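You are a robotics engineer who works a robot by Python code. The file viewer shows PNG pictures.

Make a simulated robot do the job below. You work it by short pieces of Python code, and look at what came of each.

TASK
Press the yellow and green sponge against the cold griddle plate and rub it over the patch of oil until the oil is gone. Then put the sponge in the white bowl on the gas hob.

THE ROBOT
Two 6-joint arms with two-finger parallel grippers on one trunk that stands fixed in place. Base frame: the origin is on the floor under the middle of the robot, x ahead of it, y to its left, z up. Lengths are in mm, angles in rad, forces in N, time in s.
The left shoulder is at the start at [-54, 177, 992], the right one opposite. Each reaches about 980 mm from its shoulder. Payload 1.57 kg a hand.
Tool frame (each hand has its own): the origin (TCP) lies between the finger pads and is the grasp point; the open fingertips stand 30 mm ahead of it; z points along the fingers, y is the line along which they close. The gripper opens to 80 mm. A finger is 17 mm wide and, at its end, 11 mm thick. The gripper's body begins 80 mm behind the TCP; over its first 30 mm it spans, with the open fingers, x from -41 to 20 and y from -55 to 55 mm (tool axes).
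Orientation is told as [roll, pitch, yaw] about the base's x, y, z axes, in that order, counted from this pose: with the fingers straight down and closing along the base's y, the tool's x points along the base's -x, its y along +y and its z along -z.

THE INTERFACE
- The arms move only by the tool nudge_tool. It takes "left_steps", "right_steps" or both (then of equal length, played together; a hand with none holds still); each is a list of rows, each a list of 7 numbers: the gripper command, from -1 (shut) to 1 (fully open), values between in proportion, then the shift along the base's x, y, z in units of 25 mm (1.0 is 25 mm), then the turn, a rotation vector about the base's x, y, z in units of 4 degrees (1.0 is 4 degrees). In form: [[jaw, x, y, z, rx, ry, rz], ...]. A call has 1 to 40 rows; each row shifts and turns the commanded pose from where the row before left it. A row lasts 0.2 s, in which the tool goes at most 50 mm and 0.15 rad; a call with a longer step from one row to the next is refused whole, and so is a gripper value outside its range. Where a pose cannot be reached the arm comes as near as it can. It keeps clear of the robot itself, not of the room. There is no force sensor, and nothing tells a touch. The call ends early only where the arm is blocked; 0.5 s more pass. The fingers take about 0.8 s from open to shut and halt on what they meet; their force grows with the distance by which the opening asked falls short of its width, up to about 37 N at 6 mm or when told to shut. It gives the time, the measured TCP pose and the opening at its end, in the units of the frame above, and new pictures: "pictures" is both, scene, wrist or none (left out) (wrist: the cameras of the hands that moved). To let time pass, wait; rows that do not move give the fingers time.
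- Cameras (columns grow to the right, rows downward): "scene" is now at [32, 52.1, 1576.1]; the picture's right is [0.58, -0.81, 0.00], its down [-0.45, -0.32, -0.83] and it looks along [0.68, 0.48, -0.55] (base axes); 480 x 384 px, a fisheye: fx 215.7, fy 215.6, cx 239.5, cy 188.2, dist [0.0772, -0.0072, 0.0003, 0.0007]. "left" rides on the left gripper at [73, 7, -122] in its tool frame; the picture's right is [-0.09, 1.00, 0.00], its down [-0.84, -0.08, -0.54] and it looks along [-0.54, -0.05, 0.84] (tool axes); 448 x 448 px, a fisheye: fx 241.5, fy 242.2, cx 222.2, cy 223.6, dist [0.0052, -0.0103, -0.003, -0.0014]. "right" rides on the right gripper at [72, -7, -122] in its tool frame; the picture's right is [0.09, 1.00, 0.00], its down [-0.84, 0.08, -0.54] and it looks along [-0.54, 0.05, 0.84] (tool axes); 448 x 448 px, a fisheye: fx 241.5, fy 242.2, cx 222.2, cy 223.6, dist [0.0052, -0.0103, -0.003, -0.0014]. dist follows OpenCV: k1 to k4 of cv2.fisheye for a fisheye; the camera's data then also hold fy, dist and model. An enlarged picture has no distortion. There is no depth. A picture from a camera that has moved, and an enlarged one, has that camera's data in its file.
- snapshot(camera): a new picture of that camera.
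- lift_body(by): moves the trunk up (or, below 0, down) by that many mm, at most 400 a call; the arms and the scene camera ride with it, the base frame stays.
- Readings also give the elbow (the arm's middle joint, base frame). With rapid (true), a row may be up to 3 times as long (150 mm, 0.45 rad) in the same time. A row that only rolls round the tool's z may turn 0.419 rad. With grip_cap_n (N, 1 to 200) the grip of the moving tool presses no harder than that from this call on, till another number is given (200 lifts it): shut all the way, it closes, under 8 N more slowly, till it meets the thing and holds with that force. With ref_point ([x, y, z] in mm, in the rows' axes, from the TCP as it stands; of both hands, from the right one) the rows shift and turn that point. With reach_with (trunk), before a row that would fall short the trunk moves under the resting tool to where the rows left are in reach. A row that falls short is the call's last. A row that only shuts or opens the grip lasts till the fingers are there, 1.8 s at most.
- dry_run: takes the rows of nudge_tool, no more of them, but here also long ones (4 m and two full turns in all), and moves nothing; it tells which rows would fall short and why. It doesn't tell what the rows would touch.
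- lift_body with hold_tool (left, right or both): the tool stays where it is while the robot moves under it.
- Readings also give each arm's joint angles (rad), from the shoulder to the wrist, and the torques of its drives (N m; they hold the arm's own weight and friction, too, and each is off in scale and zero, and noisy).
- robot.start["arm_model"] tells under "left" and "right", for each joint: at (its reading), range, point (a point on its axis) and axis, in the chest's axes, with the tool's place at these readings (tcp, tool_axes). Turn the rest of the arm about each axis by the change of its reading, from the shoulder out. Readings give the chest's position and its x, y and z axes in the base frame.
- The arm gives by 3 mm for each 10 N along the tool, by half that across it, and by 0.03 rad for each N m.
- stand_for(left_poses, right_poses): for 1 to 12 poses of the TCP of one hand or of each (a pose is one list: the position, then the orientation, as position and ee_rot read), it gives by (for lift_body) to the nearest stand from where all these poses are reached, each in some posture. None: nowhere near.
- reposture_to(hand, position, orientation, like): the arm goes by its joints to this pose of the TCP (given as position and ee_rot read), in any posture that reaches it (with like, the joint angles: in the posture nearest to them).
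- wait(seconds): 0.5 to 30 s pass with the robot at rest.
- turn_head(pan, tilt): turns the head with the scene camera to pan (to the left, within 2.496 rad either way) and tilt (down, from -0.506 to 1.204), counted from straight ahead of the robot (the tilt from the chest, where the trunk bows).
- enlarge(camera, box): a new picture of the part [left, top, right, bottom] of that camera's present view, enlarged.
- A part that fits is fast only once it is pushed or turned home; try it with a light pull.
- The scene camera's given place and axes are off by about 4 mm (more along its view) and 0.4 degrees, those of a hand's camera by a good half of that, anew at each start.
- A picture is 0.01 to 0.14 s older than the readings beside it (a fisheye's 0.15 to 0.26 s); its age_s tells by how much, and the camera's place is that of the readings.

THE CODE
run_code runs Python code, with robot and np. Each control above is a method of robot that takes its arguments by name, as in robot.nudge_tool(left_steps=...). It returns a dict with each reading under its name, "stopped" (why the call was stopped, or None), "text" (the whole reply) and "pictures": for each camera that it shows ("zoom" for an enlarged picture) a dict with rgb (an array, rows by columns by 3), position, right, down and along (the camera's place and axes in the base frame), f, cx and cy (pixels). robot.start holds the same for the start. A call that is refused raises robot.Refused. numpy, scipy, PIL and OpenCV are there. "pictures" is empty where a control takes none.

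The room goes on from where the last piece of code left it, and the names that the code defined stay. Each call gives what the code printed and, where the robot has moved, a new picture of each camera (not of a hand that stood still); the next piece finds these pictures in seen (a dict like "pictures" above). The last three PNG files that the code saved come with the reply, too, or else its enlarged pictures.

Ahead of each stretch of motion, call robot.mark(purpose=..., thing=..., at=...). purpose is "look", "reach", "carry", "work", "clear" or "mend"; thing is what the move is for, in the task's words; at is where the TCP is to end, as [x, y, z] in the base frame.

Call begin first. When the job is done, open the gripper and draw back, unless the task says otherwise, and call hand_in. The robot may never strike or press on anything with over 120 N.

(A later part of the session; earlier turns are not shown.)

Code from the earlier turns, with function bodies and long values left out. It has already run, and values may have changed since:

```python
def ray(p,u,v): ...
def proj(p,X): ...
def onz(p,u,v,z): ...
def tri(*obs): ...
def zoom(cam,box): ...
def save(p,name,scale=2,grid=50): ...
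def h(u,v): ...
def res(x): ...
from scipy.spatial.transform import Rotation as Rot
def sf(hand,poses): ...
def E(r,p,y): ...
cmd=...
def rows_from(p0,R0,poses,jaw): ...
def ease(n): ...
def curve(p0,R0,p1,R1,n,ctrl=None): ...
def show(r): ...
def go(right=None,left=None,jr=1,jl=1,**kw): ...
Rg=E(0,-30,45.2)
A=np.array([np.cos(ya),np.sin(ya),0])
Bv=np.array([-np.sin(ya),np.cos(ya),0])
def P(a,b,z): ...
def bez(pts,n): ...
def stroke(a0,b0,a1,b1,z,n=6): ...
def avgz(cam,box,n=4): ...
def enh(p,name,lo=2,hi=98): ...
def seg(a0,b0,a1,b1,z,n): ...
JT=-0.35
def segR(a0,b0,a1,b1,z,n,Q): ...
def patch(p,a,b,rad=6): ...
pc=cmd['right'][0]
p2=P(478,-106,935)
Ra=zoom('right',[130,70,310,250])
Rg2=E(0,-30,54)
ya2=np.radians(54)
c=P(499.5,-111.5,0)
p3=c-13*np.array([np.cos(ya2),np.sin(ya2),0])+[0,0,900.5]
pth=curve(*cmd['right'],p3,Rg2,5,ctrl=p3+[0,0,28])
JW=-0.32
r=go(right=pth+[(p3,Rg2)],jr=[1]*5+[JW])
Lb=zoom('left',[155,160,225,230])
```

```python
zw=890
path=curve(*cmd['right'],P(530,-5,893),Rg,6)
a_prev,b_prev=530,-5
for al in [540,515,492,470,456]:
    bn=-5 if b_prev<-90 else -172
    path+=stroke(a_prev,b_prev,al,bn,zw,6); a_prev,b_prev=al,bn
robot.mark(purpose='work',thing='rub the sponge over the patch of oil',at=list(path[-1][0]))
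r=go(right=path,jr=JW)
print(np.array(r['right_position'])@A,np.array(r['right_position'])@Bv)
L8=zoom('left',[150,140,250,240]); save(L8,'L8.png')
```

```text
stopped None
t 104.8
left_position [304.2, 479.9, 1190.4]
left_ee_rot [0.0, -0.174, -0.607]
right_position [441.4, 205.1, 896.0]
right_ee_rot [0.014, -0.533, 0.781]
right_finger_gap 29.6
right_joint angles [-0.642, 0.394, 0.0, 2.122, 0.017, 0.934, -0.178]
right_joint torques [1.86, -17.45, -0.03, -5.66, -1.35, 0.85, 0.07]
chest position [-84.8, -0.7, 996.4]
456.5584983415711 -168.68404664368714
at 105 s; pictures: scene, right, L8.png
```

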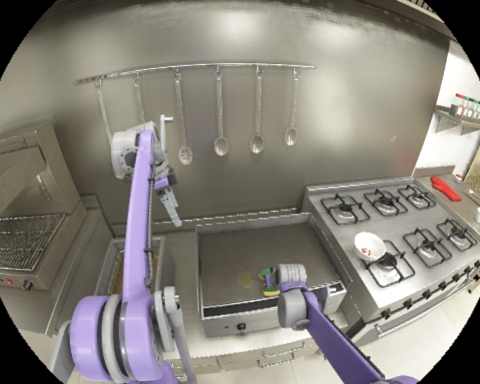

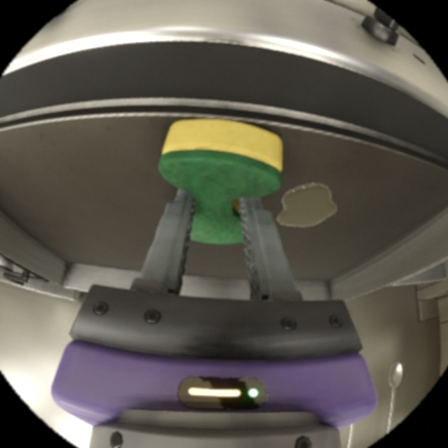

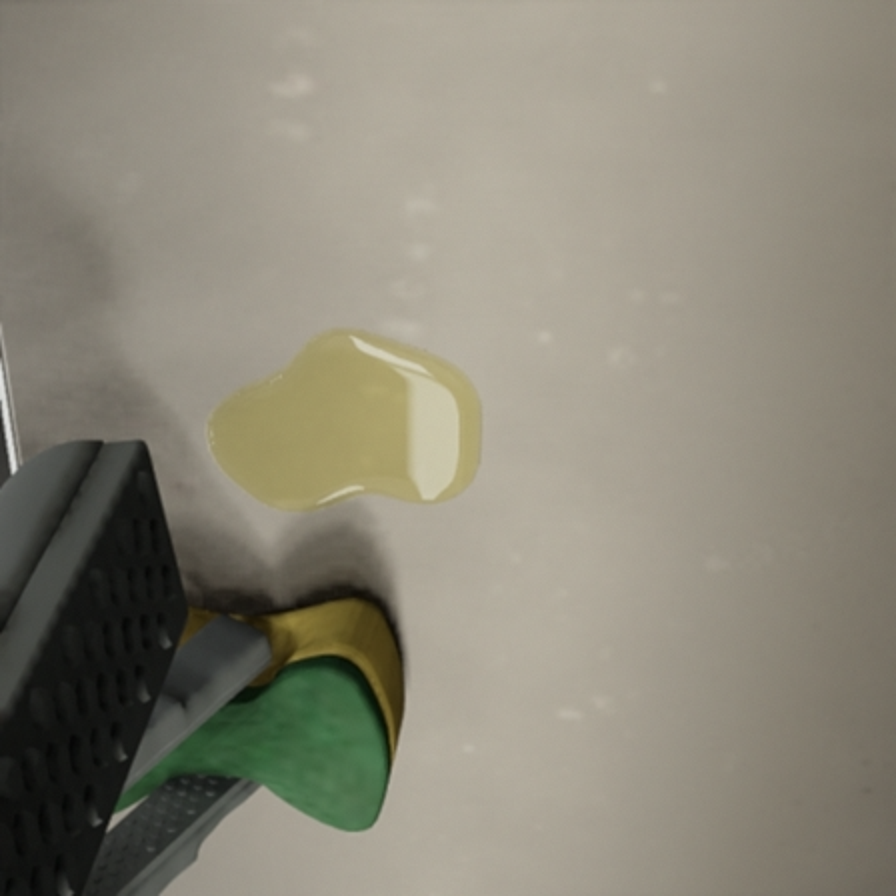

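```python
Rf=E(0,-50,45.2); Rb_=E(0,18,45.2)
p1=P(457,-170,901); p2=P(432,-168,895)
pth=[(p1,Rg),(p1,Rg)]+curve(p1,Rg,p2,Rf,5)
test=[(P(470,-168,958),Rb_),(P(560,-168,945),Rb_)]
d=robot.dry_run(right_steps=rows_from(*cmd['right'],pth+test,1));print(d['text'])
```

```text
right hand would fall short: row 9 (row 9: the arm is stretched; short by 63.0 mm and 0.0 rad; no clear posture reaches the last pose from here; it does with the tool turned by [0.367, -0.367, 0.0] rad about the base axes; with reach_with the robot looks for a place from which the rows are in reach)
at 105 s; pictures: scene
```

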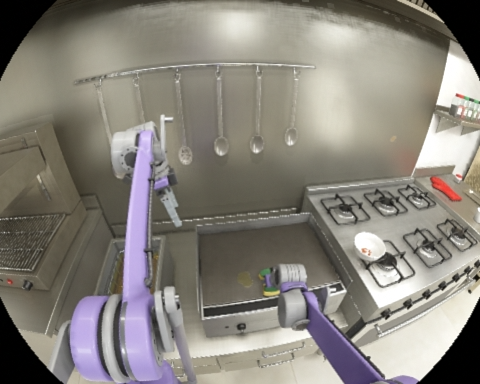

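```python
Rfl=E(0,70,-44.8)
lift=P(470,-165,985)
def multi(keys,ns):
    out=[]
    for (k0,k1),n in zip(zip(keys[:-1],keys[1:]),ns): out+=curve(*k0,*k1,n)
    return out
Rmid=Rot.from_rotvec((Rfl*Rf.inv()).as_rotvec()*0.12)*Rf
test=multi([(p2,Rf),(lift,Rmid),(P(500,-160,975),Rfl),(P(500,-160,935),Rfl),(P(500,-178,928),Rfl),(P(500,-178,975),Rfl),(P(500,-155,940),E(0,-30,-44.8)),(P(500,-155,900),E(0,-30,-44.8)),(P(486,-90,900),Rg)],[2,10,1,1,1,6,1,6])
d=robot.dry_run(right_steps=rows_from(*cmd['right'],pth+test,1));print(d['text'], np.degrees((Rfl*Rf.inv()).magnitude()))
for q,Q in test[2:12]:
    z=Q.apply([0,0,-1]); cam=q+Q.apply([-73,0,122]); print((q@A).round(),(q@Bv).round(),q[2].round(),'dir',round(z@A,2),round(z@Bv,2),round(z[2],2),'cam',cam[2].round())
```

```text
every row is in reach 138.59037789072914
472.0 -165.0 984.0 dir 0.58 0.09 -0.81 cam 1044.0
474.0 -164.0 984.0 dir 0.49 0.15 -0.86 cam 1058.0
477.0 -164.0 983.0 dir 0.38 0.24 -0.89 cam 1076.0
481.0 -163.0 981.0 dir 0.25 0.37 -0.9 cam 1092.0
485.0 -162.0 980.0 dir 0.14 0.51 -0.85 cam 1104.0
489.0 -162.0 979.0 dir 0.05 0.65 -0.76 cam 1109.0
493.0 -161.0 977.0 dir -0.0 0.77 -0.63 cam 1107.0
496.0 -161.0 976.0 dir -0.02 0.86 -0.51 cam 1100.0
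498.0 -160.0 976.0 dir -0.01 0.91 -0.41 cam 1092.0
500.0 -160.0 975.0 dir -0.0 0.94 -0.34 cam 1085.0
at 105 s; pictures: scene
```

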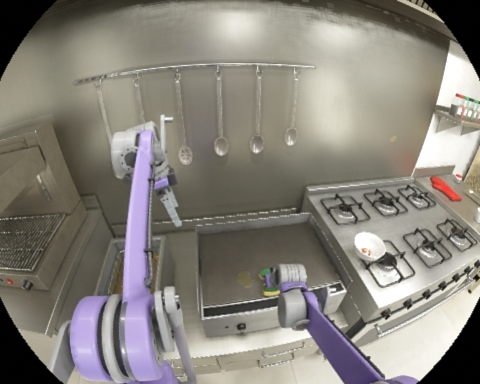

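```python
robot.mark(purpose='mend',thing='turn the sponge over onto its green scouring side',at=list(p2))
r=go(right=pth,jr=[JW]+[1]*6)
Ra=zoom('right',[120,90,320,290]); save(Ra,'Ra.png')
Lb=zoom('left',[140,180,210,250]); save(Lb,'Lb.png')
```

```text
stopped None
t 107.1
left_position [304.5, 479.9, 1189.7]
left_ee_rot [-0.001, -0.172, -0.607]
right_position [424.6, 189.0, 896.5]
right_ee_rot [-0.002, -0.874, 0.791]
right_finger_gap 79.6
right_joint angles [-0.613, 0.321, 0.0, 2.382, 0.148, 0.6, -0.302]
right_joint torques [-0.9, -16.99, -0.33, -7.53, 0.24, -0.48, 0.09]
chest position [-83.6, -1.2, 996.2]
at 107 s; pictures: scene, right, Ra.png, Lb.png
```

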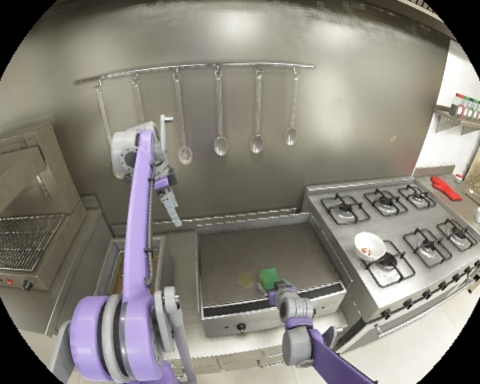

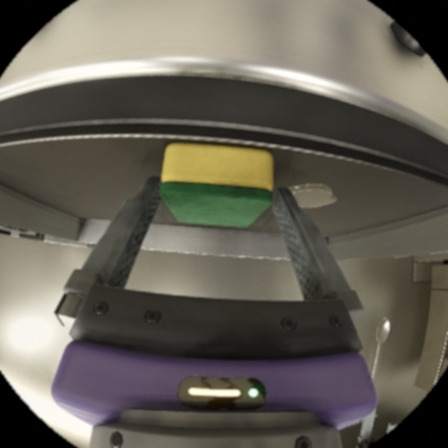

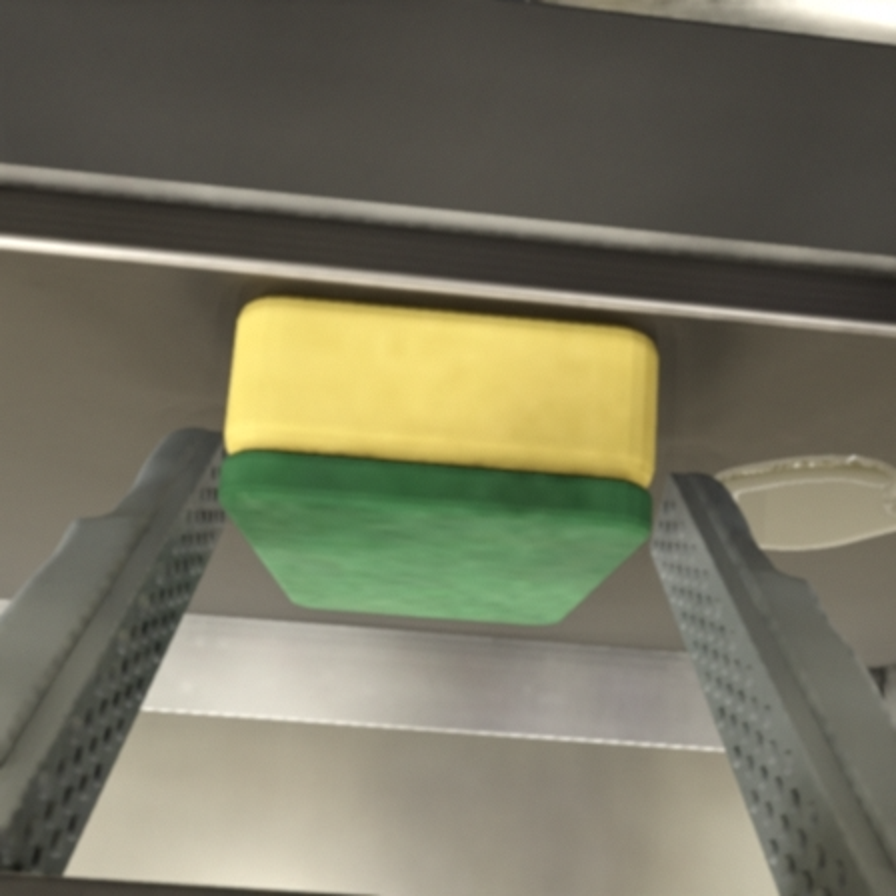

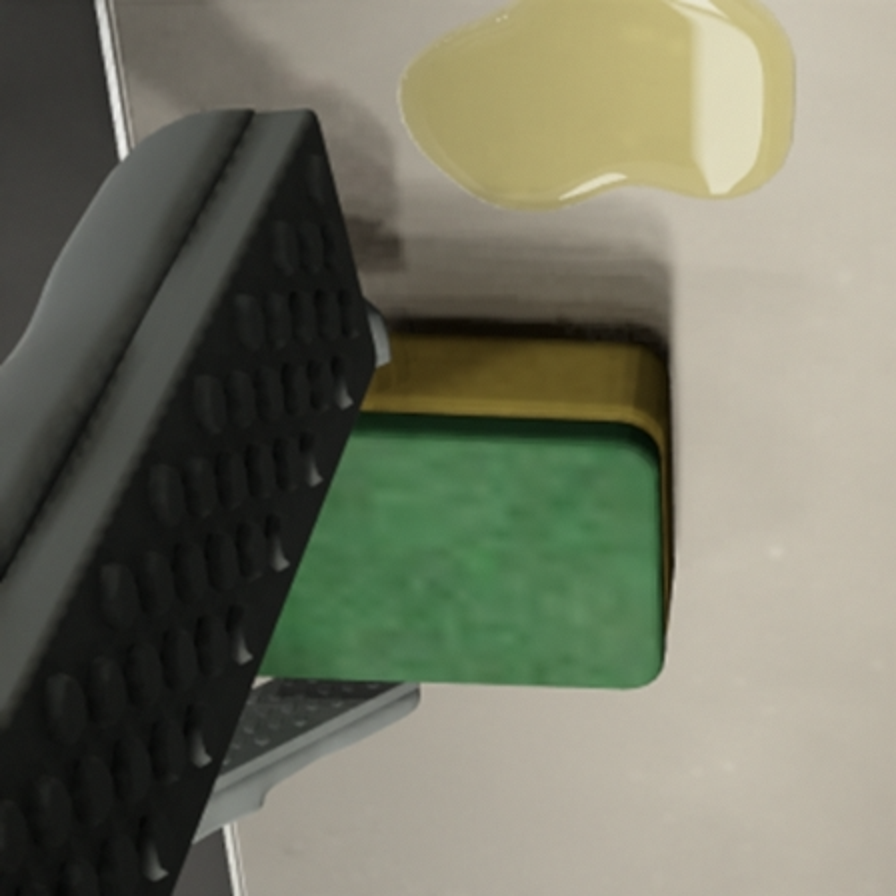

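```python
p3=P(434,-168.5,891.5)
JF=-0.4
pth=[(p3,Rf),(p3,Rf)]+multi([(p3,Rf),(lift,Rmid),(P(505,-160,965),Rfl)],[4,21])
pth=[(p3,Rf),(p3,Rf)]
n=22; rv=(Rfl*Rf.inv()).as_rotvec()
pts=bez([p3,p3+[0,0,130],P(505,-160,1010),P(505,-160,962)],n)
ss=ease(n); ss=np.clip((ss-0.04)/0.96,0,1)
pth+=[(q,Rot.from_rotvec(rv*s)*Rf) for q,s in zip(pts,ss)]
# clearance of the sponge's far corners
low=[min((q+(Q*Rf.inv()).apply(P(84,bb_,zz)))[2] for bb_ in (-33,33) for zz in (-32,0)) for q,Q in pth]
print(np.round(low), max(np.linalg.norm(r_[4:])*4 for r_ in rows_from(*cmd['right'],pth,1)))
if min(low[2:])>860 and max(np.linalg.norm(r_[4:])*4 for r_ in rows_from(*cmd['right'],pth,1))<8.55:
    robot.mark(purpose='mend',thing='turn the sponge over onto its green scouring side',at=list(pth[-1][0]))
    r=go(right=pth,jr=[1]+[JF]*(len(pth)-1))
    Lb=zoom('left',[145,175,245,275]); save(Lb,'Lb.png')
```

```text
[860. 860. 867. 875. 880. 885. 889. 893. 896. 898. 899. 900. 900. 900.
 900. 900. 900. 897. 895. 893. 891. 890. 890. 889.] 8.973931006362992
at 107 s; pictures: none, as the robot has not moved
```

```python
n=24
pth=[(p3,Rf),(p3,Rf)]
pts=bez([p3,p3+[0,0,130],P(505,-160,1010),P(505,-160,955)],n)
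ss=ease(n); ss=np.clip((ss-0.04)/0.96,0,1)
pth+=[(q,Rot.from_rotvec(rv*s)*Rf) for q,s in zip(pts,ss)]
robot.mark(purpose='mend',thing='turn the sponge over onto its green scouring side',at=list(pth[-1][0]))
r=go(right=pth,jr=[1]+[JF]*(len(pth)-1))
Lb=zoom('left',[145,175,245,275]); save(Lb,'Lb.png')
```

```text
stopped None
t 113.8
left_position [304.6, 479.9, 1189.6]
left_ee_rot [-0.001, -0.172, -0.607]
right_position [469.0, 245.6, 955.9]
right_ee_rot [-0.009, 1.219, -0.79]
right_finger_gap 25.9
right_joint angles [-0.4, 1.059, 0.0, 1.679, 1.094, 1.885, 1.307]
right_joint torques [-1.93, -28.84, -0.33, -8.98, 1.06, 0.34, 0.07]
chest position [-83.4, -1.2, 996.3]
at 114 s; pictures: scene, right, Lb.png
```

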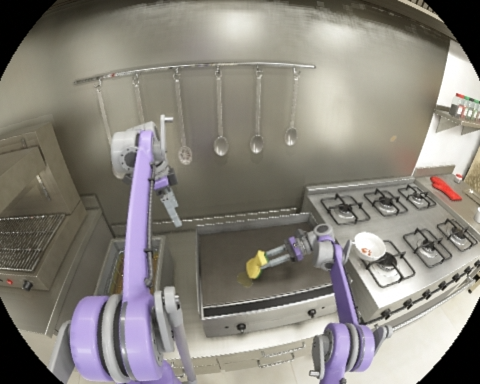

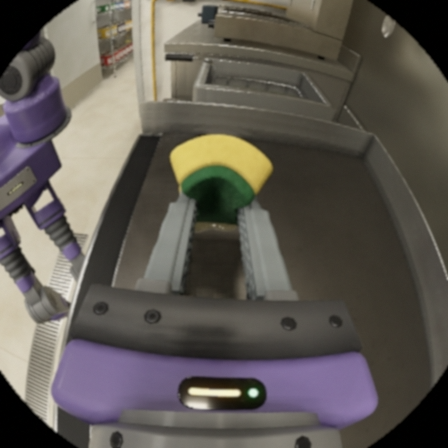

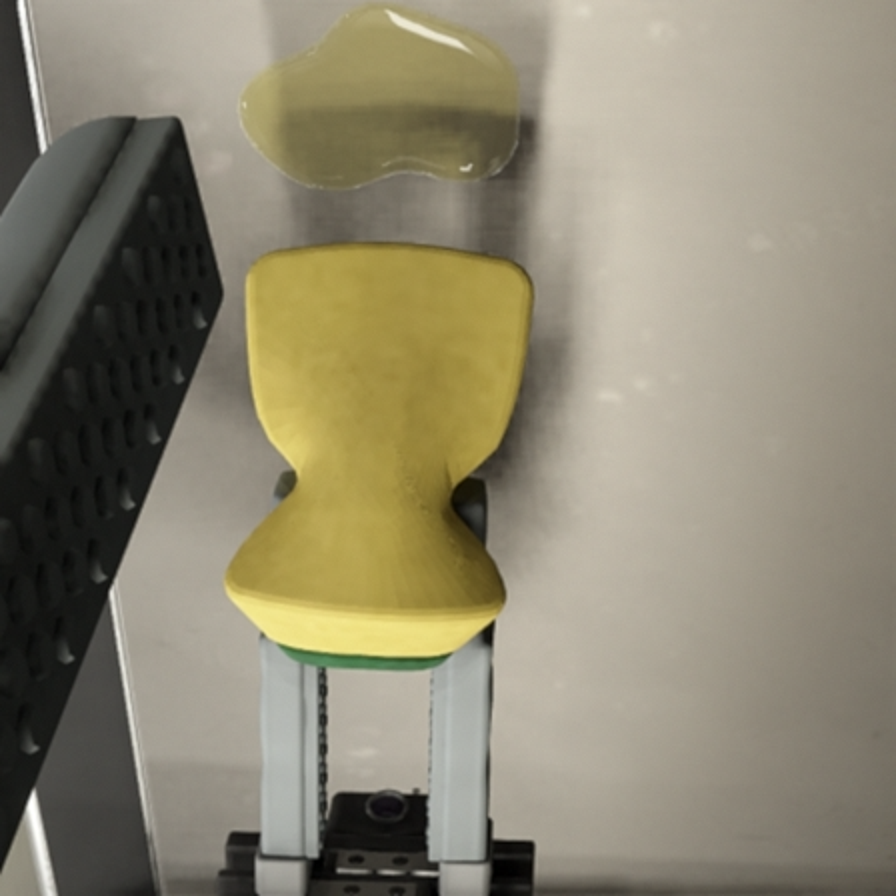

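```python
pth=[(P(505,-161,947),Rfl),(P(505,-164,936),Rfl),(P(505,-172,928),Rfl),(P(505,-184,920),Rfl),(P(505,-192,913),Rfl),(P(505,-196,909),Rfl),(P(505,-196,909),Rfl)]
robot.mark(purpose='mend',thing='turn the sponge over onto its green scouring side',at=list(pth[-1][0]))
r=go(right=pth,jr=[JF]*6+[1])
Lb=zoom('left',[145,175,245,275]); save(Lb,'Lb.png')
```

```text
stopped None
t 115.8
left_position [304.6, 479.9, 1189.6]
left_ee_rot [-0.001, -0.172, -0.607]
right_position [494.6, 219.9, 910.2]
right_ee_rot [-0.009, 1.222, -0.787]
right_finger_gap 80.0
right_joint angles [-0.351, 1.199, 0.0, 1.674, 1.089, 1.929, 1.283]
right_joint torques [-1.7, -30.75, -0.03, -9.2, 1.09, 0.49, 0.11]
chest position [-83.5, -1.2, 996.3]
at 116 s; pictures: scene, right, Lb.png
```

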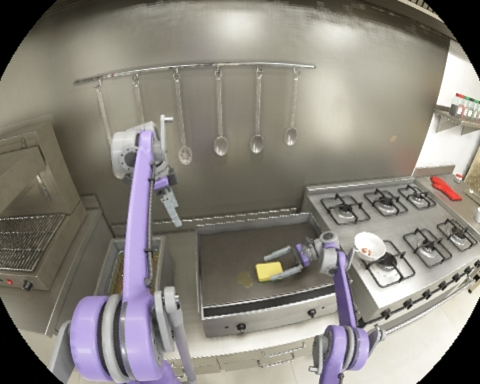

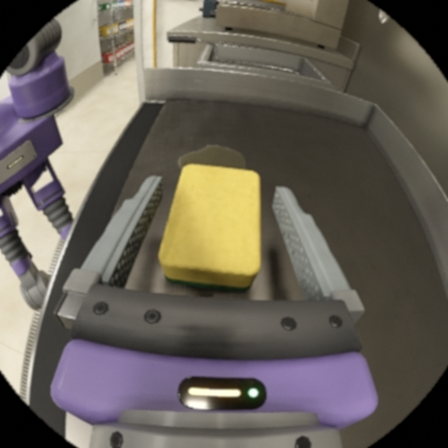

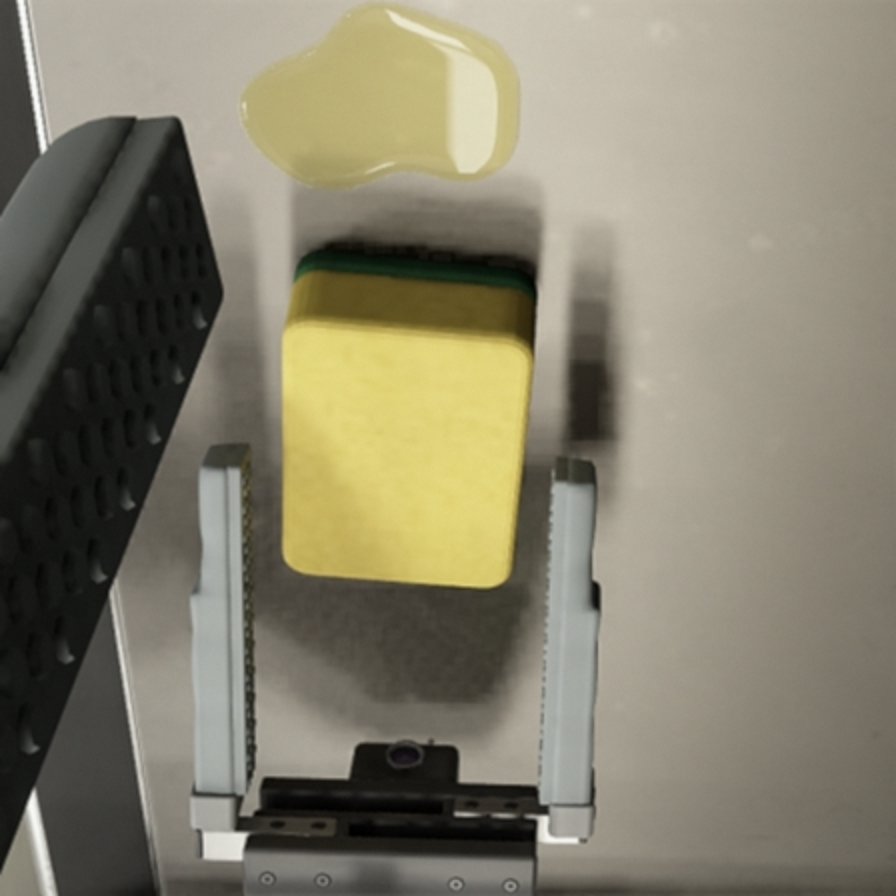

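```python
Rs=robot.snapshot(camera='right')['pictures']['right']
cl=[(288,325),(528,344),(506,582),(288,568)]; cr=[(183.5,167),(259,172),(259.5,270),(161,258)]
T=[]
for a_,b_ in zip(cl,cr):
    x=tri((Lb,*h(*a_)),(Rs,*b_));T.append(x[0]);print(x,x[0]@A,x[0]@Bv)
T=np.array(T);c=T.mean(0);print(c@A,c@Bv,c[2])
Q=np.array([onz(Rs,*q,887) for q in cr]);print(Q.mean(0)@A,Q.mean(0)@Bv,np.degrees(np.arctan2(*(Q[2]+Q[3]-Q[0]-Q[1])[1::-1])),np.degrees(np.arctan2(*(T[2]+T[3]-T[0]-T[1])[1::-1])))
```

```text
(array([426.4, 245.4, 888.8]), [1.6, 1.6]) 474.584685874539 -129.6437269341064
(array([470.3, 289.7, 890.8]), [0.7, 0.7]) 536.9521113205087 -129.5785867666725
(array([531. , 223.3, 890.2]), [1.2, 1.2]) 532.6079109592739 -219.437242016022
(array([486.3, 181.9, 891.5]), [0.5, 0.5]) 471.7345332812892 -216.8912863853323
503.9698103589027 -173.88771052553332 890.325
503.0777285696581 -171.1059349935304 -47.188916463481846 -47.12617220985805
at 116 s; pictures: none, as the robot has not moved
```

```python
Rg3=E(0,-30,-47); p3=P(503.5,-160,900)
pth=curve(*cmd['right'],p3,Rg3,17,ctrl=P(504,-175,950))
robot.mark(purpose='mend',thing='grip the sponge with its green side down',at=list(p3))
print(max(np.linalg.norm(r_[4:])*4 for r_ in rows_from(*cmd['right'],pth,1)))
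r=go(right=pth,jr=1)
```

```text
8.057694369826983
stopped None
t 119.6
left_position [304.5, 479.9, 1189.6]
left_ee_rot [-0.001, -0.172, -0.607]
right_position [468.1, 245.9, 901.0]
right_ee_rot [0.005, -0.531, -0.826]
right_finger_gap 80.0
right_joint angles [-0.866, 0.824, 0.0, 1.801, -0.635, 1.55, 1.726]
right_joint torques [-2.42, -26.11, -0.11, -9.1, -0.39, 0.34, 0.15]
chest position [-83.5, -1.2, 996.2]
at 120 s; pictures: scene, right
```

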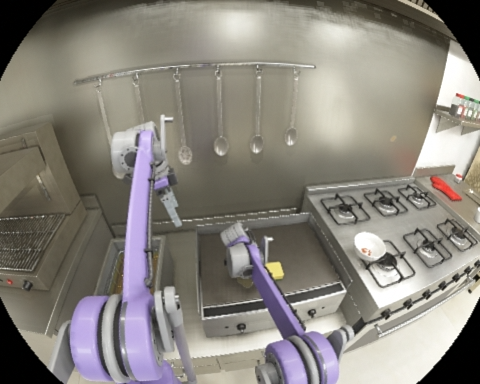

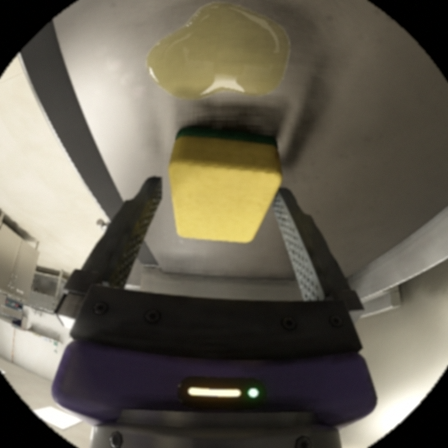

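```python
r=go(right=[tuple(cmd['right'])],jr=JW)
Rw=E(0,-30,20); off=13*np.array([np.cos(np.radians(20)),np.sin(np.radians(20)),0])
C0=P(500,-88,0)-off
zw=891
st=C0+P(0,-32,894)
path=curve(*cmd['right'],st,Rw,11,ctrl=P(500,-140,912))
for i in range(1,25):
    th=-np.pi/2+2*np.pi*i/8
    path.append((C0+P(22*np.cos(th),36*np.sin(th),zw),Rw))
path+=[(C0+P(10,-58,zw),Rw),(C0+P(12,-78,zw),Rw),(C0+P(12,-88,zw),Rw)]
print(len(path),max(np.linalg.norm(r_[4:])*4 for r_ in rows_from(*cmd['right'],path,1)))
robot.mark(purpose='work',thing='rub the sponge over the patch of oil',at=list(path[-1][0]))
r=go(right=path,jr=JW)
L8=zoom('left',[150,150,250,250]); save(L8,'L8.png')
```

```text
stopped None
t 120.8
left_position [304.3, 479.8, 1189.6]
left_ee_rot [-0.001, -0.172, -0.607]
right_position [467.8, 245.1, 902.6]
right_ee_rot [0.008, -0.524, -0.827]
right_finger_gap 27.9
right_joint angles [-0.866, 0.819, 0.0, 1.798, -0.63, 1.548, 1.726]
right_joint torques [-2.49, -25.99, -0.44, -8.15, 0.12, 0.19, 0.16]
chest position [-83.7, -1.3, 996.2]
38 8.329629388619757
stopped None
t 128.8
left_position [303.9, 479.7, 1190.2]
left_ee_rot [0.0, -0.172, -0.607]
right_position [470.2, 236.8, 895.1]
right_ee_rot [0.006, -0.53, 0.348]
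right_finger_gap 29.4
right_joint angles [-0.747, 0.517, 0.0, 2.053, -0.328, 0.983, 0.482]
right_joint torques [1.14, -20.1, -0.12, -6.38, -0.52, 0.76, 0.17]
chest position [-84.1, -1.2, 996.2]
at 129 s; pictures: scene, right, L8.png
```

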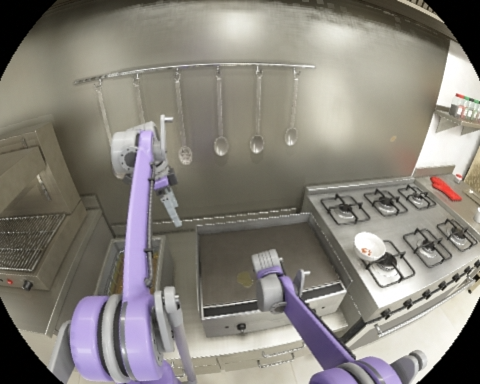

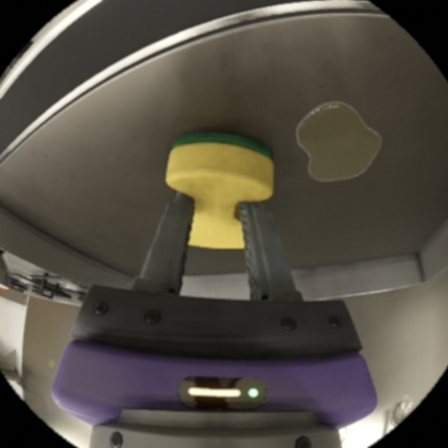

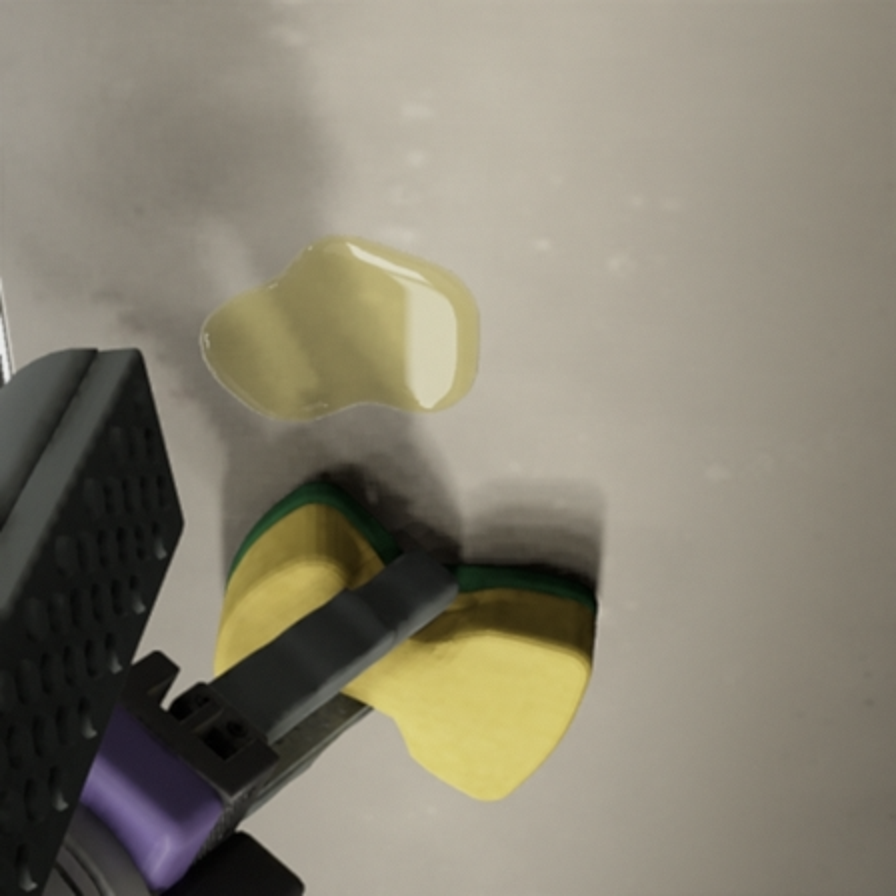

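```python
zw=887.5
path=curve(*cmd['right'],C0+[0,0,zw],Rw,5)
robot.mark(purpose='work',thing='rub the sponge over the patch of oil',at=list(path[-1][0]))
r=go(right=path,jr=JW)
r=robot.wait(seconds=15); show(r)
def loops(n,zw,Q,C,ra=20,rb=30,k=7,first=True):
    out=[]
    for i in range(1,n*k+1):
        th=-np.pi/2+2*np.pi*i/k; g=min(1,i/3) if first else 1
        out.append((C+P(g*ra*np.cos(th),g*rb*np.sin(th),zw),Q))
    return out
path=loops(5,zw,Rw,C0)+[(C0+P(8,-52,zw),Rw),(C0+P(10,-72,zw),Rw),(C0+P(10,-82,zw),Rw)]
robot.mark(purpose='work',thing='rub the sponge over the patch of oil',at=list(path[-1][0]))
r=go(right=path,jr=JW)
L8=zoom('left',[150,150,250,250]); save(L8,'L8.png')
```

```text
stopped None
t 130.2
left_position [303.3, 478.8, 1191.0]
left_ee_rot [0.0, -0.172, -0.607]
right_position [403.5, 286.6, 893.0]
right_ee_rot [-0.01, -0.537, 0.354]
right_finger_gap 29.6
right_joint angles [-0.906, 0.517, 0.0, 2.1, -0.442, 1.045, 0.661]
right_joint torques [-5.08, -18.35, -0.61, -5.09, 2.23, 0.86, 0.25]
chest position [-83.5, -1.5, 996.1]
stopped None
t 145.2
left_position [303.4, 478.8, 1191.1]
left_ee_rot [0.0, -0.172, -0.607]
right_position [403.5, 286.7, 893.0]
right_ee_rot [-0.01, -0.537, 0.354]
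right_finger_gap 29.6
right_joint angles [-0.906, 0.517, 0.0, 2.1, -0.44, 1.045, 0.66]
right_joint torques [-5.61, -18.02, -0.33, -4.71, 2.11, 0.78, 0.26]
chest position [-83.4, -1.5, 996.1]
stopped None
t 153.2
left_position [304.4, 480.6, 1190.3]
left_ee_rot [0.0, -0.172, -0.607]
right_position [465.0, 240.3, 893.1]
right_ee_rot [0.008, -0.532, 0.352]
right_finger_gap 29.3
right_joint angles [-0.757, 0.518, 0.0, 2.066, -0.335, 0.986, 0.492]
right_joint torques [1.98, -19.32, -0.06, -6.8, -0.62, 0.96, -0.02]
chest position [-85.2, -0.2, 996.1]
at 153 s; pictures: scene, right, L8.png
```

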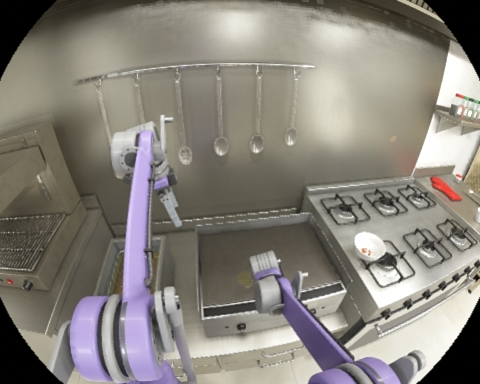

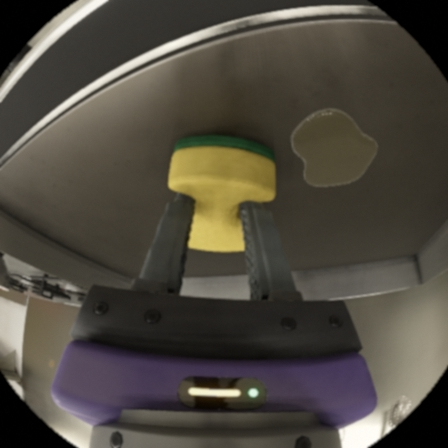

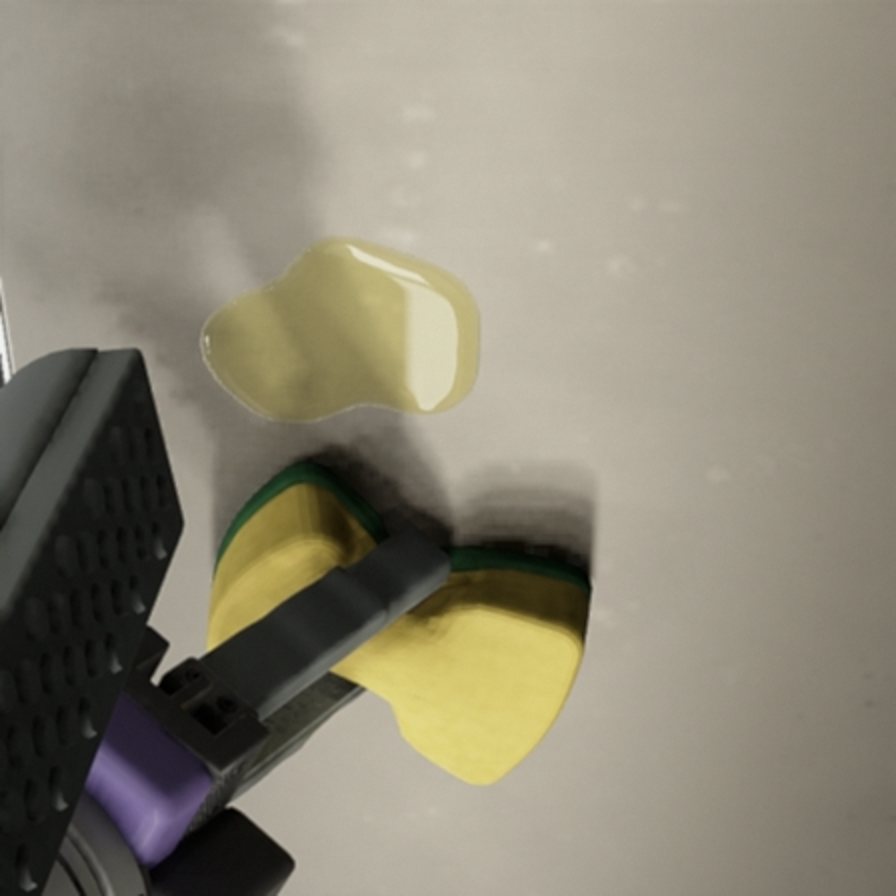

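```python
Rh=E(0,-15,20); dn=np.array([np.cos(np.radians(20)),np.sin(np.radians(20)),0]); dl=np.array([-dn[1],dn[0],0])
pc=cmd['right'][0].copy(); p1=np.r_[pc[:2],901]+2*Bv; p2=np.r_[pc[:2],930]+5*dn+3*Bv
pth=[(p1,Rw),(p1,Rw)]+curve(p1,Rw,p2,Rh,4)+[(p2,Rh)]
robot.mark(purpose='mend',thing='set the fingertips on top of the sponge to press harder',at=list(p2))
r=go(right=pth,jr=[JW,0.9,0.9,0.9,0.9,0.9,-0.1])
Ra=zoom('right',[130,85,310,265]); save(Ra,'Ra.png')
```

```text
stopped None
t 155.8
left_position [303.5, 478.7, 1190.2]
left_ee_rot [-0.001, -0.172, -0.607]
right_position [469.3, 241.5, 931.1]
right_ee_rot [0.001, -0.265, 0.35]
right_finger_gap 36.3
right_joint angles [-0.733, 0.579, 0.0, 1.796, -0.201, 1.222, 0.414]
right_joint torques [-1.6, -23.85, -0.21, -9.54, 0.04, 0.0, 0.06]
chest position [-82.8, 1.0, 996.9]
at 156 s; pictures: scene, right, Ra.png
```

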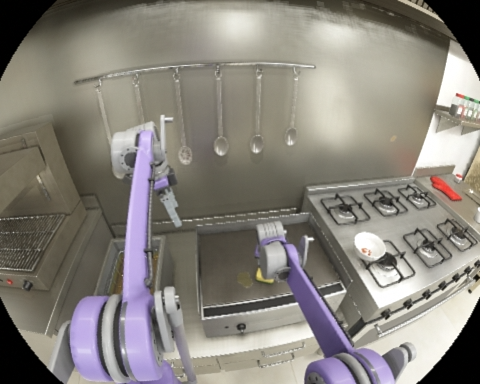

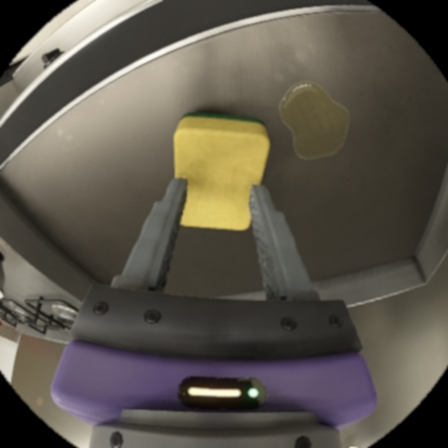

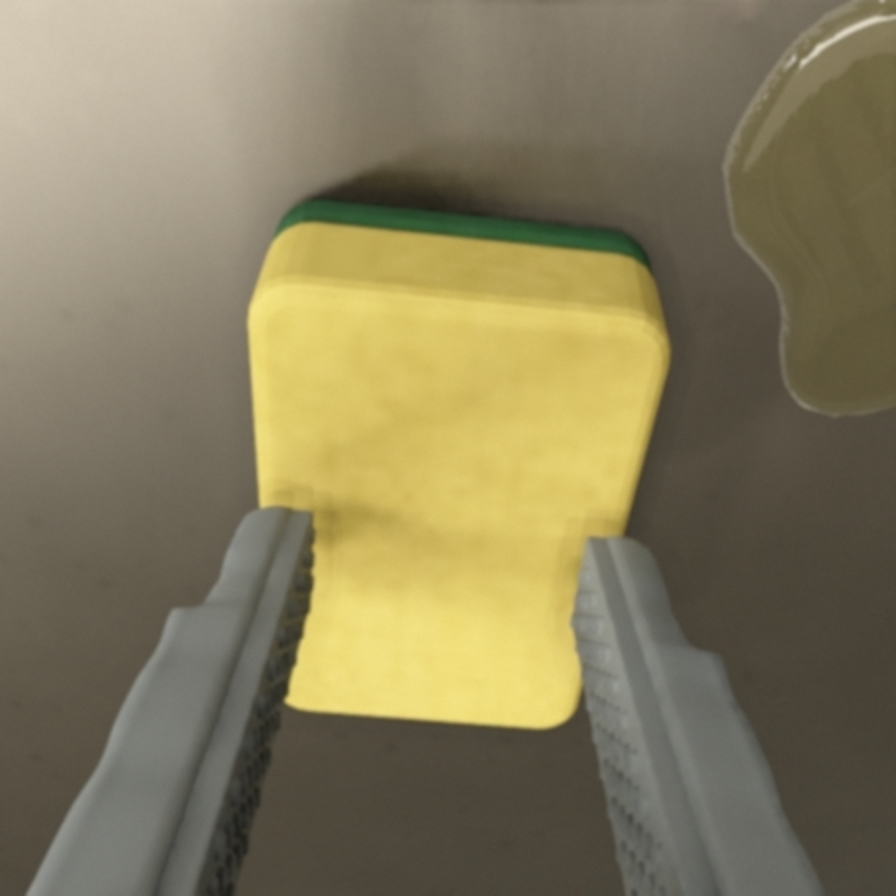

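```python
e=np.array([onz(Ra,*h(*q),888) for q in [(250,340),(260,490),(668,375),(630,530),(460,305),(425,721)]])
cs_=(e[4]+e[5])/2; cs_=cs_+((e[:4].mean(0)-cs_)@dl)*dl
print('centre',cs_@A,cs_@Bv,'rel tcp',(cs_-p2)@dn,(cs_-p2)@dl)
q=cs_-6*dn+1.5*dl; q[2]=0
assert np.linalg.norm((q-p2)[:2])<12
JH=-0.4
robot.mark(purpose='work',thing='press the sponge against the griddle plate',at=list(q+[0,0,892]))
r=go(right=[(q+[0,0,z],Rh) for z in (921,910,901,897,894,892)],jr=[-0.1,-0.1,-0.1,JH,JH,JH])
C1=P(498,-88,891)-6*dn
def line(p,q,n,Q): return [(p+(q-p)*s,Q) for s in ease(n)]
path=line(cmd['right'][0],C1+45*dl,8,Rh)
s_=45
for i in range(5):
    path+=line(C1+s_*dl,C1-s_*dl,6,Rh); s_=-s_
robot.mark(purpose='work',thing='rub the sponge over the patch of oil',at=list(path[-1][0]))
r=go(right=path,jr=JH)
L8=zoom('left',[150,150,250,250]); save(L8,'L8.png')
```

```text
centre 515.2009098487435 -172.09044452212737 rel tcp 14.87332979096278 -2.391532201806533
stopped None
t 157.3
left_position [302.4, 479.1, 1189.5]
left_ee_rot [0.0, -0.172, -0.607]
right_position [476.1, 242.4, 902.5]
right_ee_rot [-0.003, -0.272, 0.343]
right_finger_gap 22.4
right_joint angles [-0.724, 0.632, 0.0, 1.857, -0.204, 1.216, 0.412]
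right_joint torques [-0.62, -18.08, 0.38, -1.81, 0.72, 1.46, 0.19]
chest position [-85.3, -0.1, 996.0]
stopped None
t 165.2
left_position [302.3, 479.9, 1190.8]
left_ee_rot [0.0, -0.174, -0.607]
right_position [418.4, 251.8, 901.3]
right_ee_rot [0.026, -0.27, 0.341]
right_finger_gap 25.7
right_joint angles [-0.791, 0.531, 0.0, 1.948, -0.201, 1.218, 0.475]
right_joint torques [6.33, -18.27, -0.29, -1.49, -1.98, 2.75, -0.06]
chest position [-84.7, 0.3, 995.5]
at 165 s; pictures: scene, right, L8.png
```

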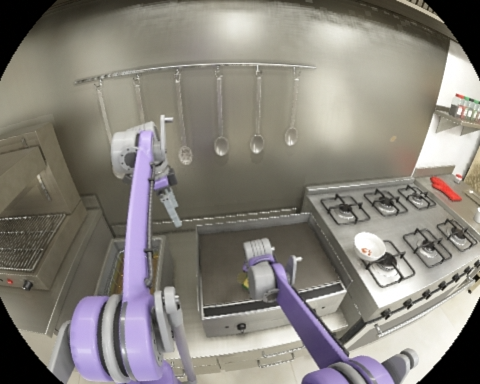

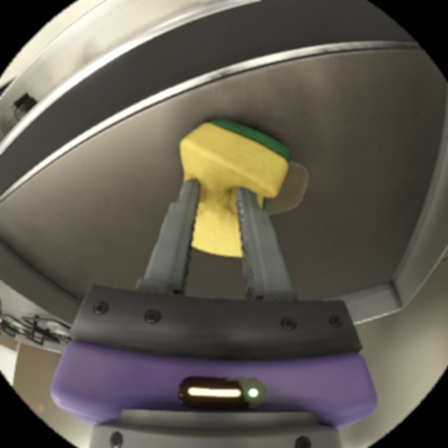

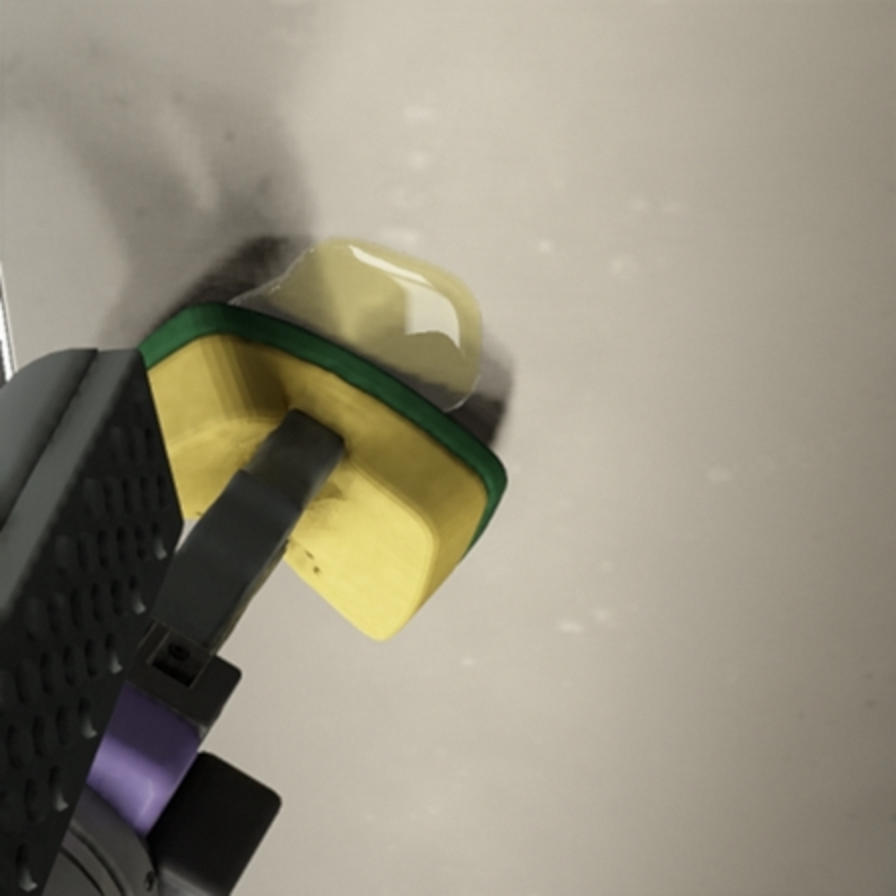

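```python
def scrub(lanes,amp=48,n=5):
    path=[]; p=cmd['right'][0]
    for l in lanes:
        s=1 if (p-C1)@dl<0 else -1
        q=C1+s*amp*dl+l*dn; path+=line(p,q,n,Rh); p=q
    return path
for lanes in ([6,12,16,12,4,-4,-10,-8],[-4,2,8,12,8,2,-2,0]):
    path=scrub(lanes)
    robot.mark(purpose='work',thing='rub the sponge over the patch of oil',at=list(path[-1][0]))
    r=go(right=path,jr=JH)
    L8=zoom('left',[150,150,250,250]); save(L8,'L8.png')
    c_=patch(L8,508,-66,3); print('tint',c_,c_[2]/c_[1])
    if r['stopped'] or c_[2]/c_[1]>0.85: break
```

```text
stopped None
t 173.6
left_position [302.4, 479.8, 1190.8]
left_ee_rot [0.0, -0.174, -0.607]
right_position [411.7, 248.0, 901.1]
right_ee_rot [0.026, -0.272, 0.341]
right_finger_gap 25.7
right_joint angles [-0.792, 0.51, 0.0, 1.965, -0.201, 1.218, 0.476]
right_joint torques [6.66, -18.23, -0.18, -1.0, -1.92, 2.86, -0.08]
chest position [-84.6, 0.2, 995.6]
tint [181.99 171.31 116.46] 0.6798068607667916
stopped None
t 182.0
left_position [302.3, 479.8, 1190.8]
left_ee_rot [0.0, -0.174, -0.607]
right_position [419.7, 250.0, 901.1]
right_ee_rot [0.026, -0.27, 0.341]
right_finger_gap 25.7
right_joint angles [-0.787, 0.527, 0.0, 1.951, -0.199, 1.216, 0.469]
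right_joint torques [6.33, -18.59, -0.02, -1.25, -2.01, 2.68, -0.01]
chest position [-84.7, 0.2, 995.5]
tint [182.52 171.79 117.4 ] 0.6833632770391663
at 182 s; pictures: scene, L8.png
```

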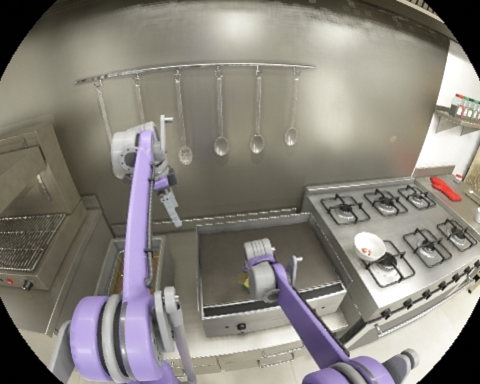

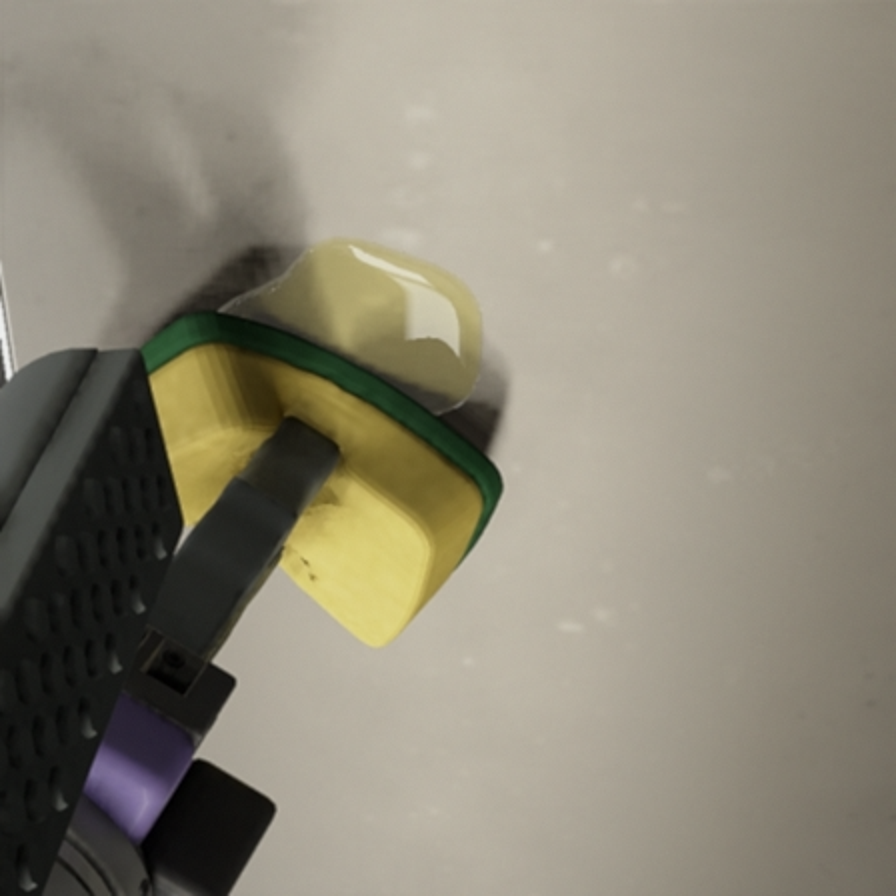

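```python
pc=cmd['right'][0].copy()
p2=np.r_[(pc+20*dl-12*dn)[:2],932]
pth=curve(pc,Rh,p2,Rw,6,ctrl=np.r_[(pc+20*dl)[:2],930])
robot.mark(purpose='mend',thing='take the sponge in the side grip again',at=list(p2))
r=go(right=pth,jr=[JH,-0.1,-0.1,0.4,1,1])
Ra=zoom('right',[130,70,310,250]); save(Ra,'Ra.png')
```

```text
stopped None
t 183.7
left_position [304.0, 479.7, 1189.7]
left_ee_rot [-0.001, -0.172, -0.607]
right_position [406.3, 260.4, 934.7]
right_ee_rot [-0.001, -0.53, 0.345]
right_finger_gap 79.8
right_joint angles [-0.874, 0.4, 0.0, 2.014, -0.414, 1.035, 0.632]
right_joint torques [-1.36, -20.11, -0.15, -8.91, -0.04, -0.13, 0.08]
chest position [-82.9, -0.8, 997.1]
at 184 s; pictures: scene, right, Ra.png
```

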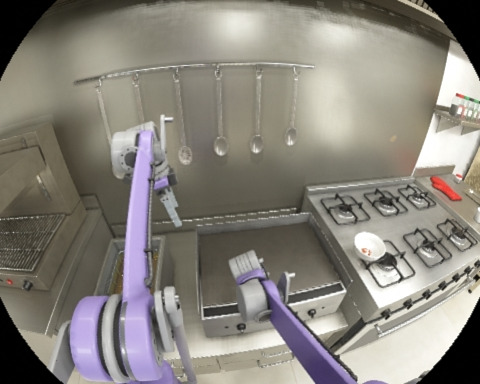

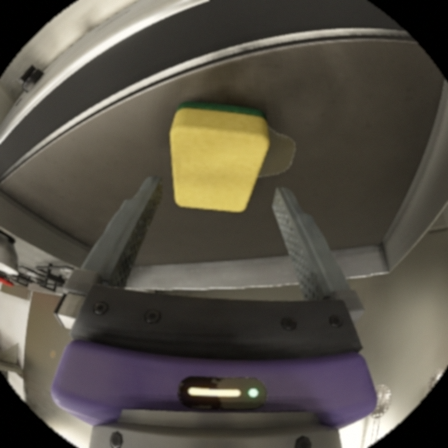

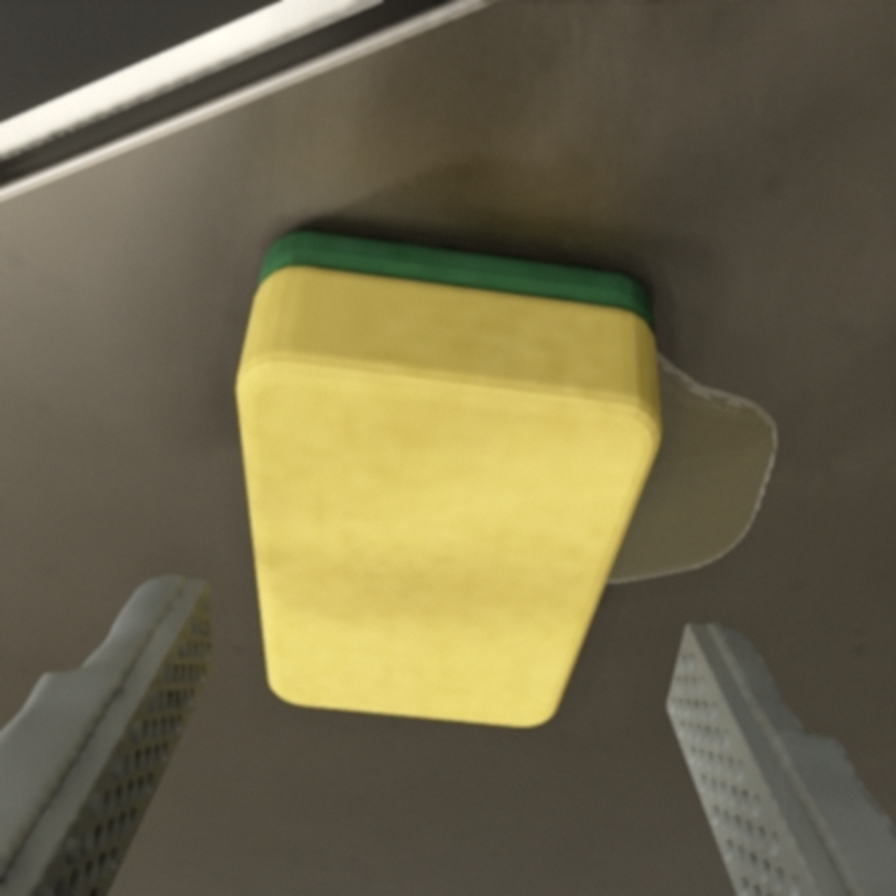

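```python
e=np.array([onz(Ra,*h(*q),887) for q in [(238,420),(268,670),(652,465),(563,695),(448,385),(412,716)]])
cs_=(e[4]+e[5])/2; cs_=cs_+((e[:4].mean(0)-cs_)@dl)*dl
print('width',(e[2:4]@dl-e[:2]@dl),'len',np.linalg.norm(e[5]-e[4]),'centre',cs_@A,cs_@Bv,'rel tcp',(cs_-p2)@dn,(cs_-p2)@dl,'yaw',[np.degrees(np.arctan2(*(e[i+1]-e[i])[1::-1])).round(1) for i in (0,2)])
Rc=E(0,-36,19)
q=cs_-14*dn+2*dl; q[2]=897.5
assert abs((q-p2)@dl)<7
robot.mark(purpose='mend',thing='take the sponge in the side grip again',at=list(q))
JL=0.1
r=go(right=curve(*cmd['right'],q,Rc,5,ctrl=q+[0,0,25])+[(q,Rc)],jr=[1]*5+[JL])
C2=P(497,-86,893)-14*dn
p=cmd['right'][0]; q1=C2+40*dl
path=[(p+(q1-p)*s+[0,0,-(1-s)*3],Rc) for s in np.arange(1,16)/15]
q2=C2-50*dl+10*dn
path+=[(q1+(q2-q1)*s,Rc) for s in np.arange(1,21)/20]
path+=[(q2-8*i*Bv,Rc) for i in (1,2,3)]
robot.mark(purpose='work',thing='rub the sponge over the patch of oil',at=list(path[-1][0]))
r=go(right=path,jr=JL)
L8=zoom('left',[150,150,250,250]); save(L8,'L8.png')
```

```text
width [64.39 64.64] len 95.76303690059741 centre 490.69230967254293 -121.03975451479725 rel tcp 25.455447371466835 -5.006726902426503 yaw [np.float64(18.1), np.float64(18.3)]
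stopped None
t 186.1
left_position [303.9, 479.6, 1189.5]
left_ee_rot [-0.001, -0.172, -0.607]
right_position [416.7, 259.9, 900.4]
right_ee_rot [-0.006, -0.629, 0.335]
right_finger_gap 45.7
right_joint angles [-0.871, 0.463, 0.0, 2.152, -0.494, 0.96, 0.684]
right_joint torques [-1.94, -19.85, 0.01, -7.98, 0.06, 0.0, 0.12]
chest position [-82.8, -0.8, 997.2]
stopped None
t 194.1
left_position [303.7, 479.7, 1189.5]
left_ee_rot [-0.001, -0.172, -0.607]
right_position [440.4, 227.1, 895.2]
right_ee_rot [-0.001, -0.63, 0.334]
right_finger_gap 45.7
right_joint angles [-0.792, 0.44, 0.0, 2.164, -0.44, 0.923, 0.595]
right_joint torques [-0.9, -20.14, -0.29, -7.49, -0.22, 0.21, 0.15]
chest position [-83.0, -0.8, 997.1]
at 194 s; pictures: scene, right, L8.png
```

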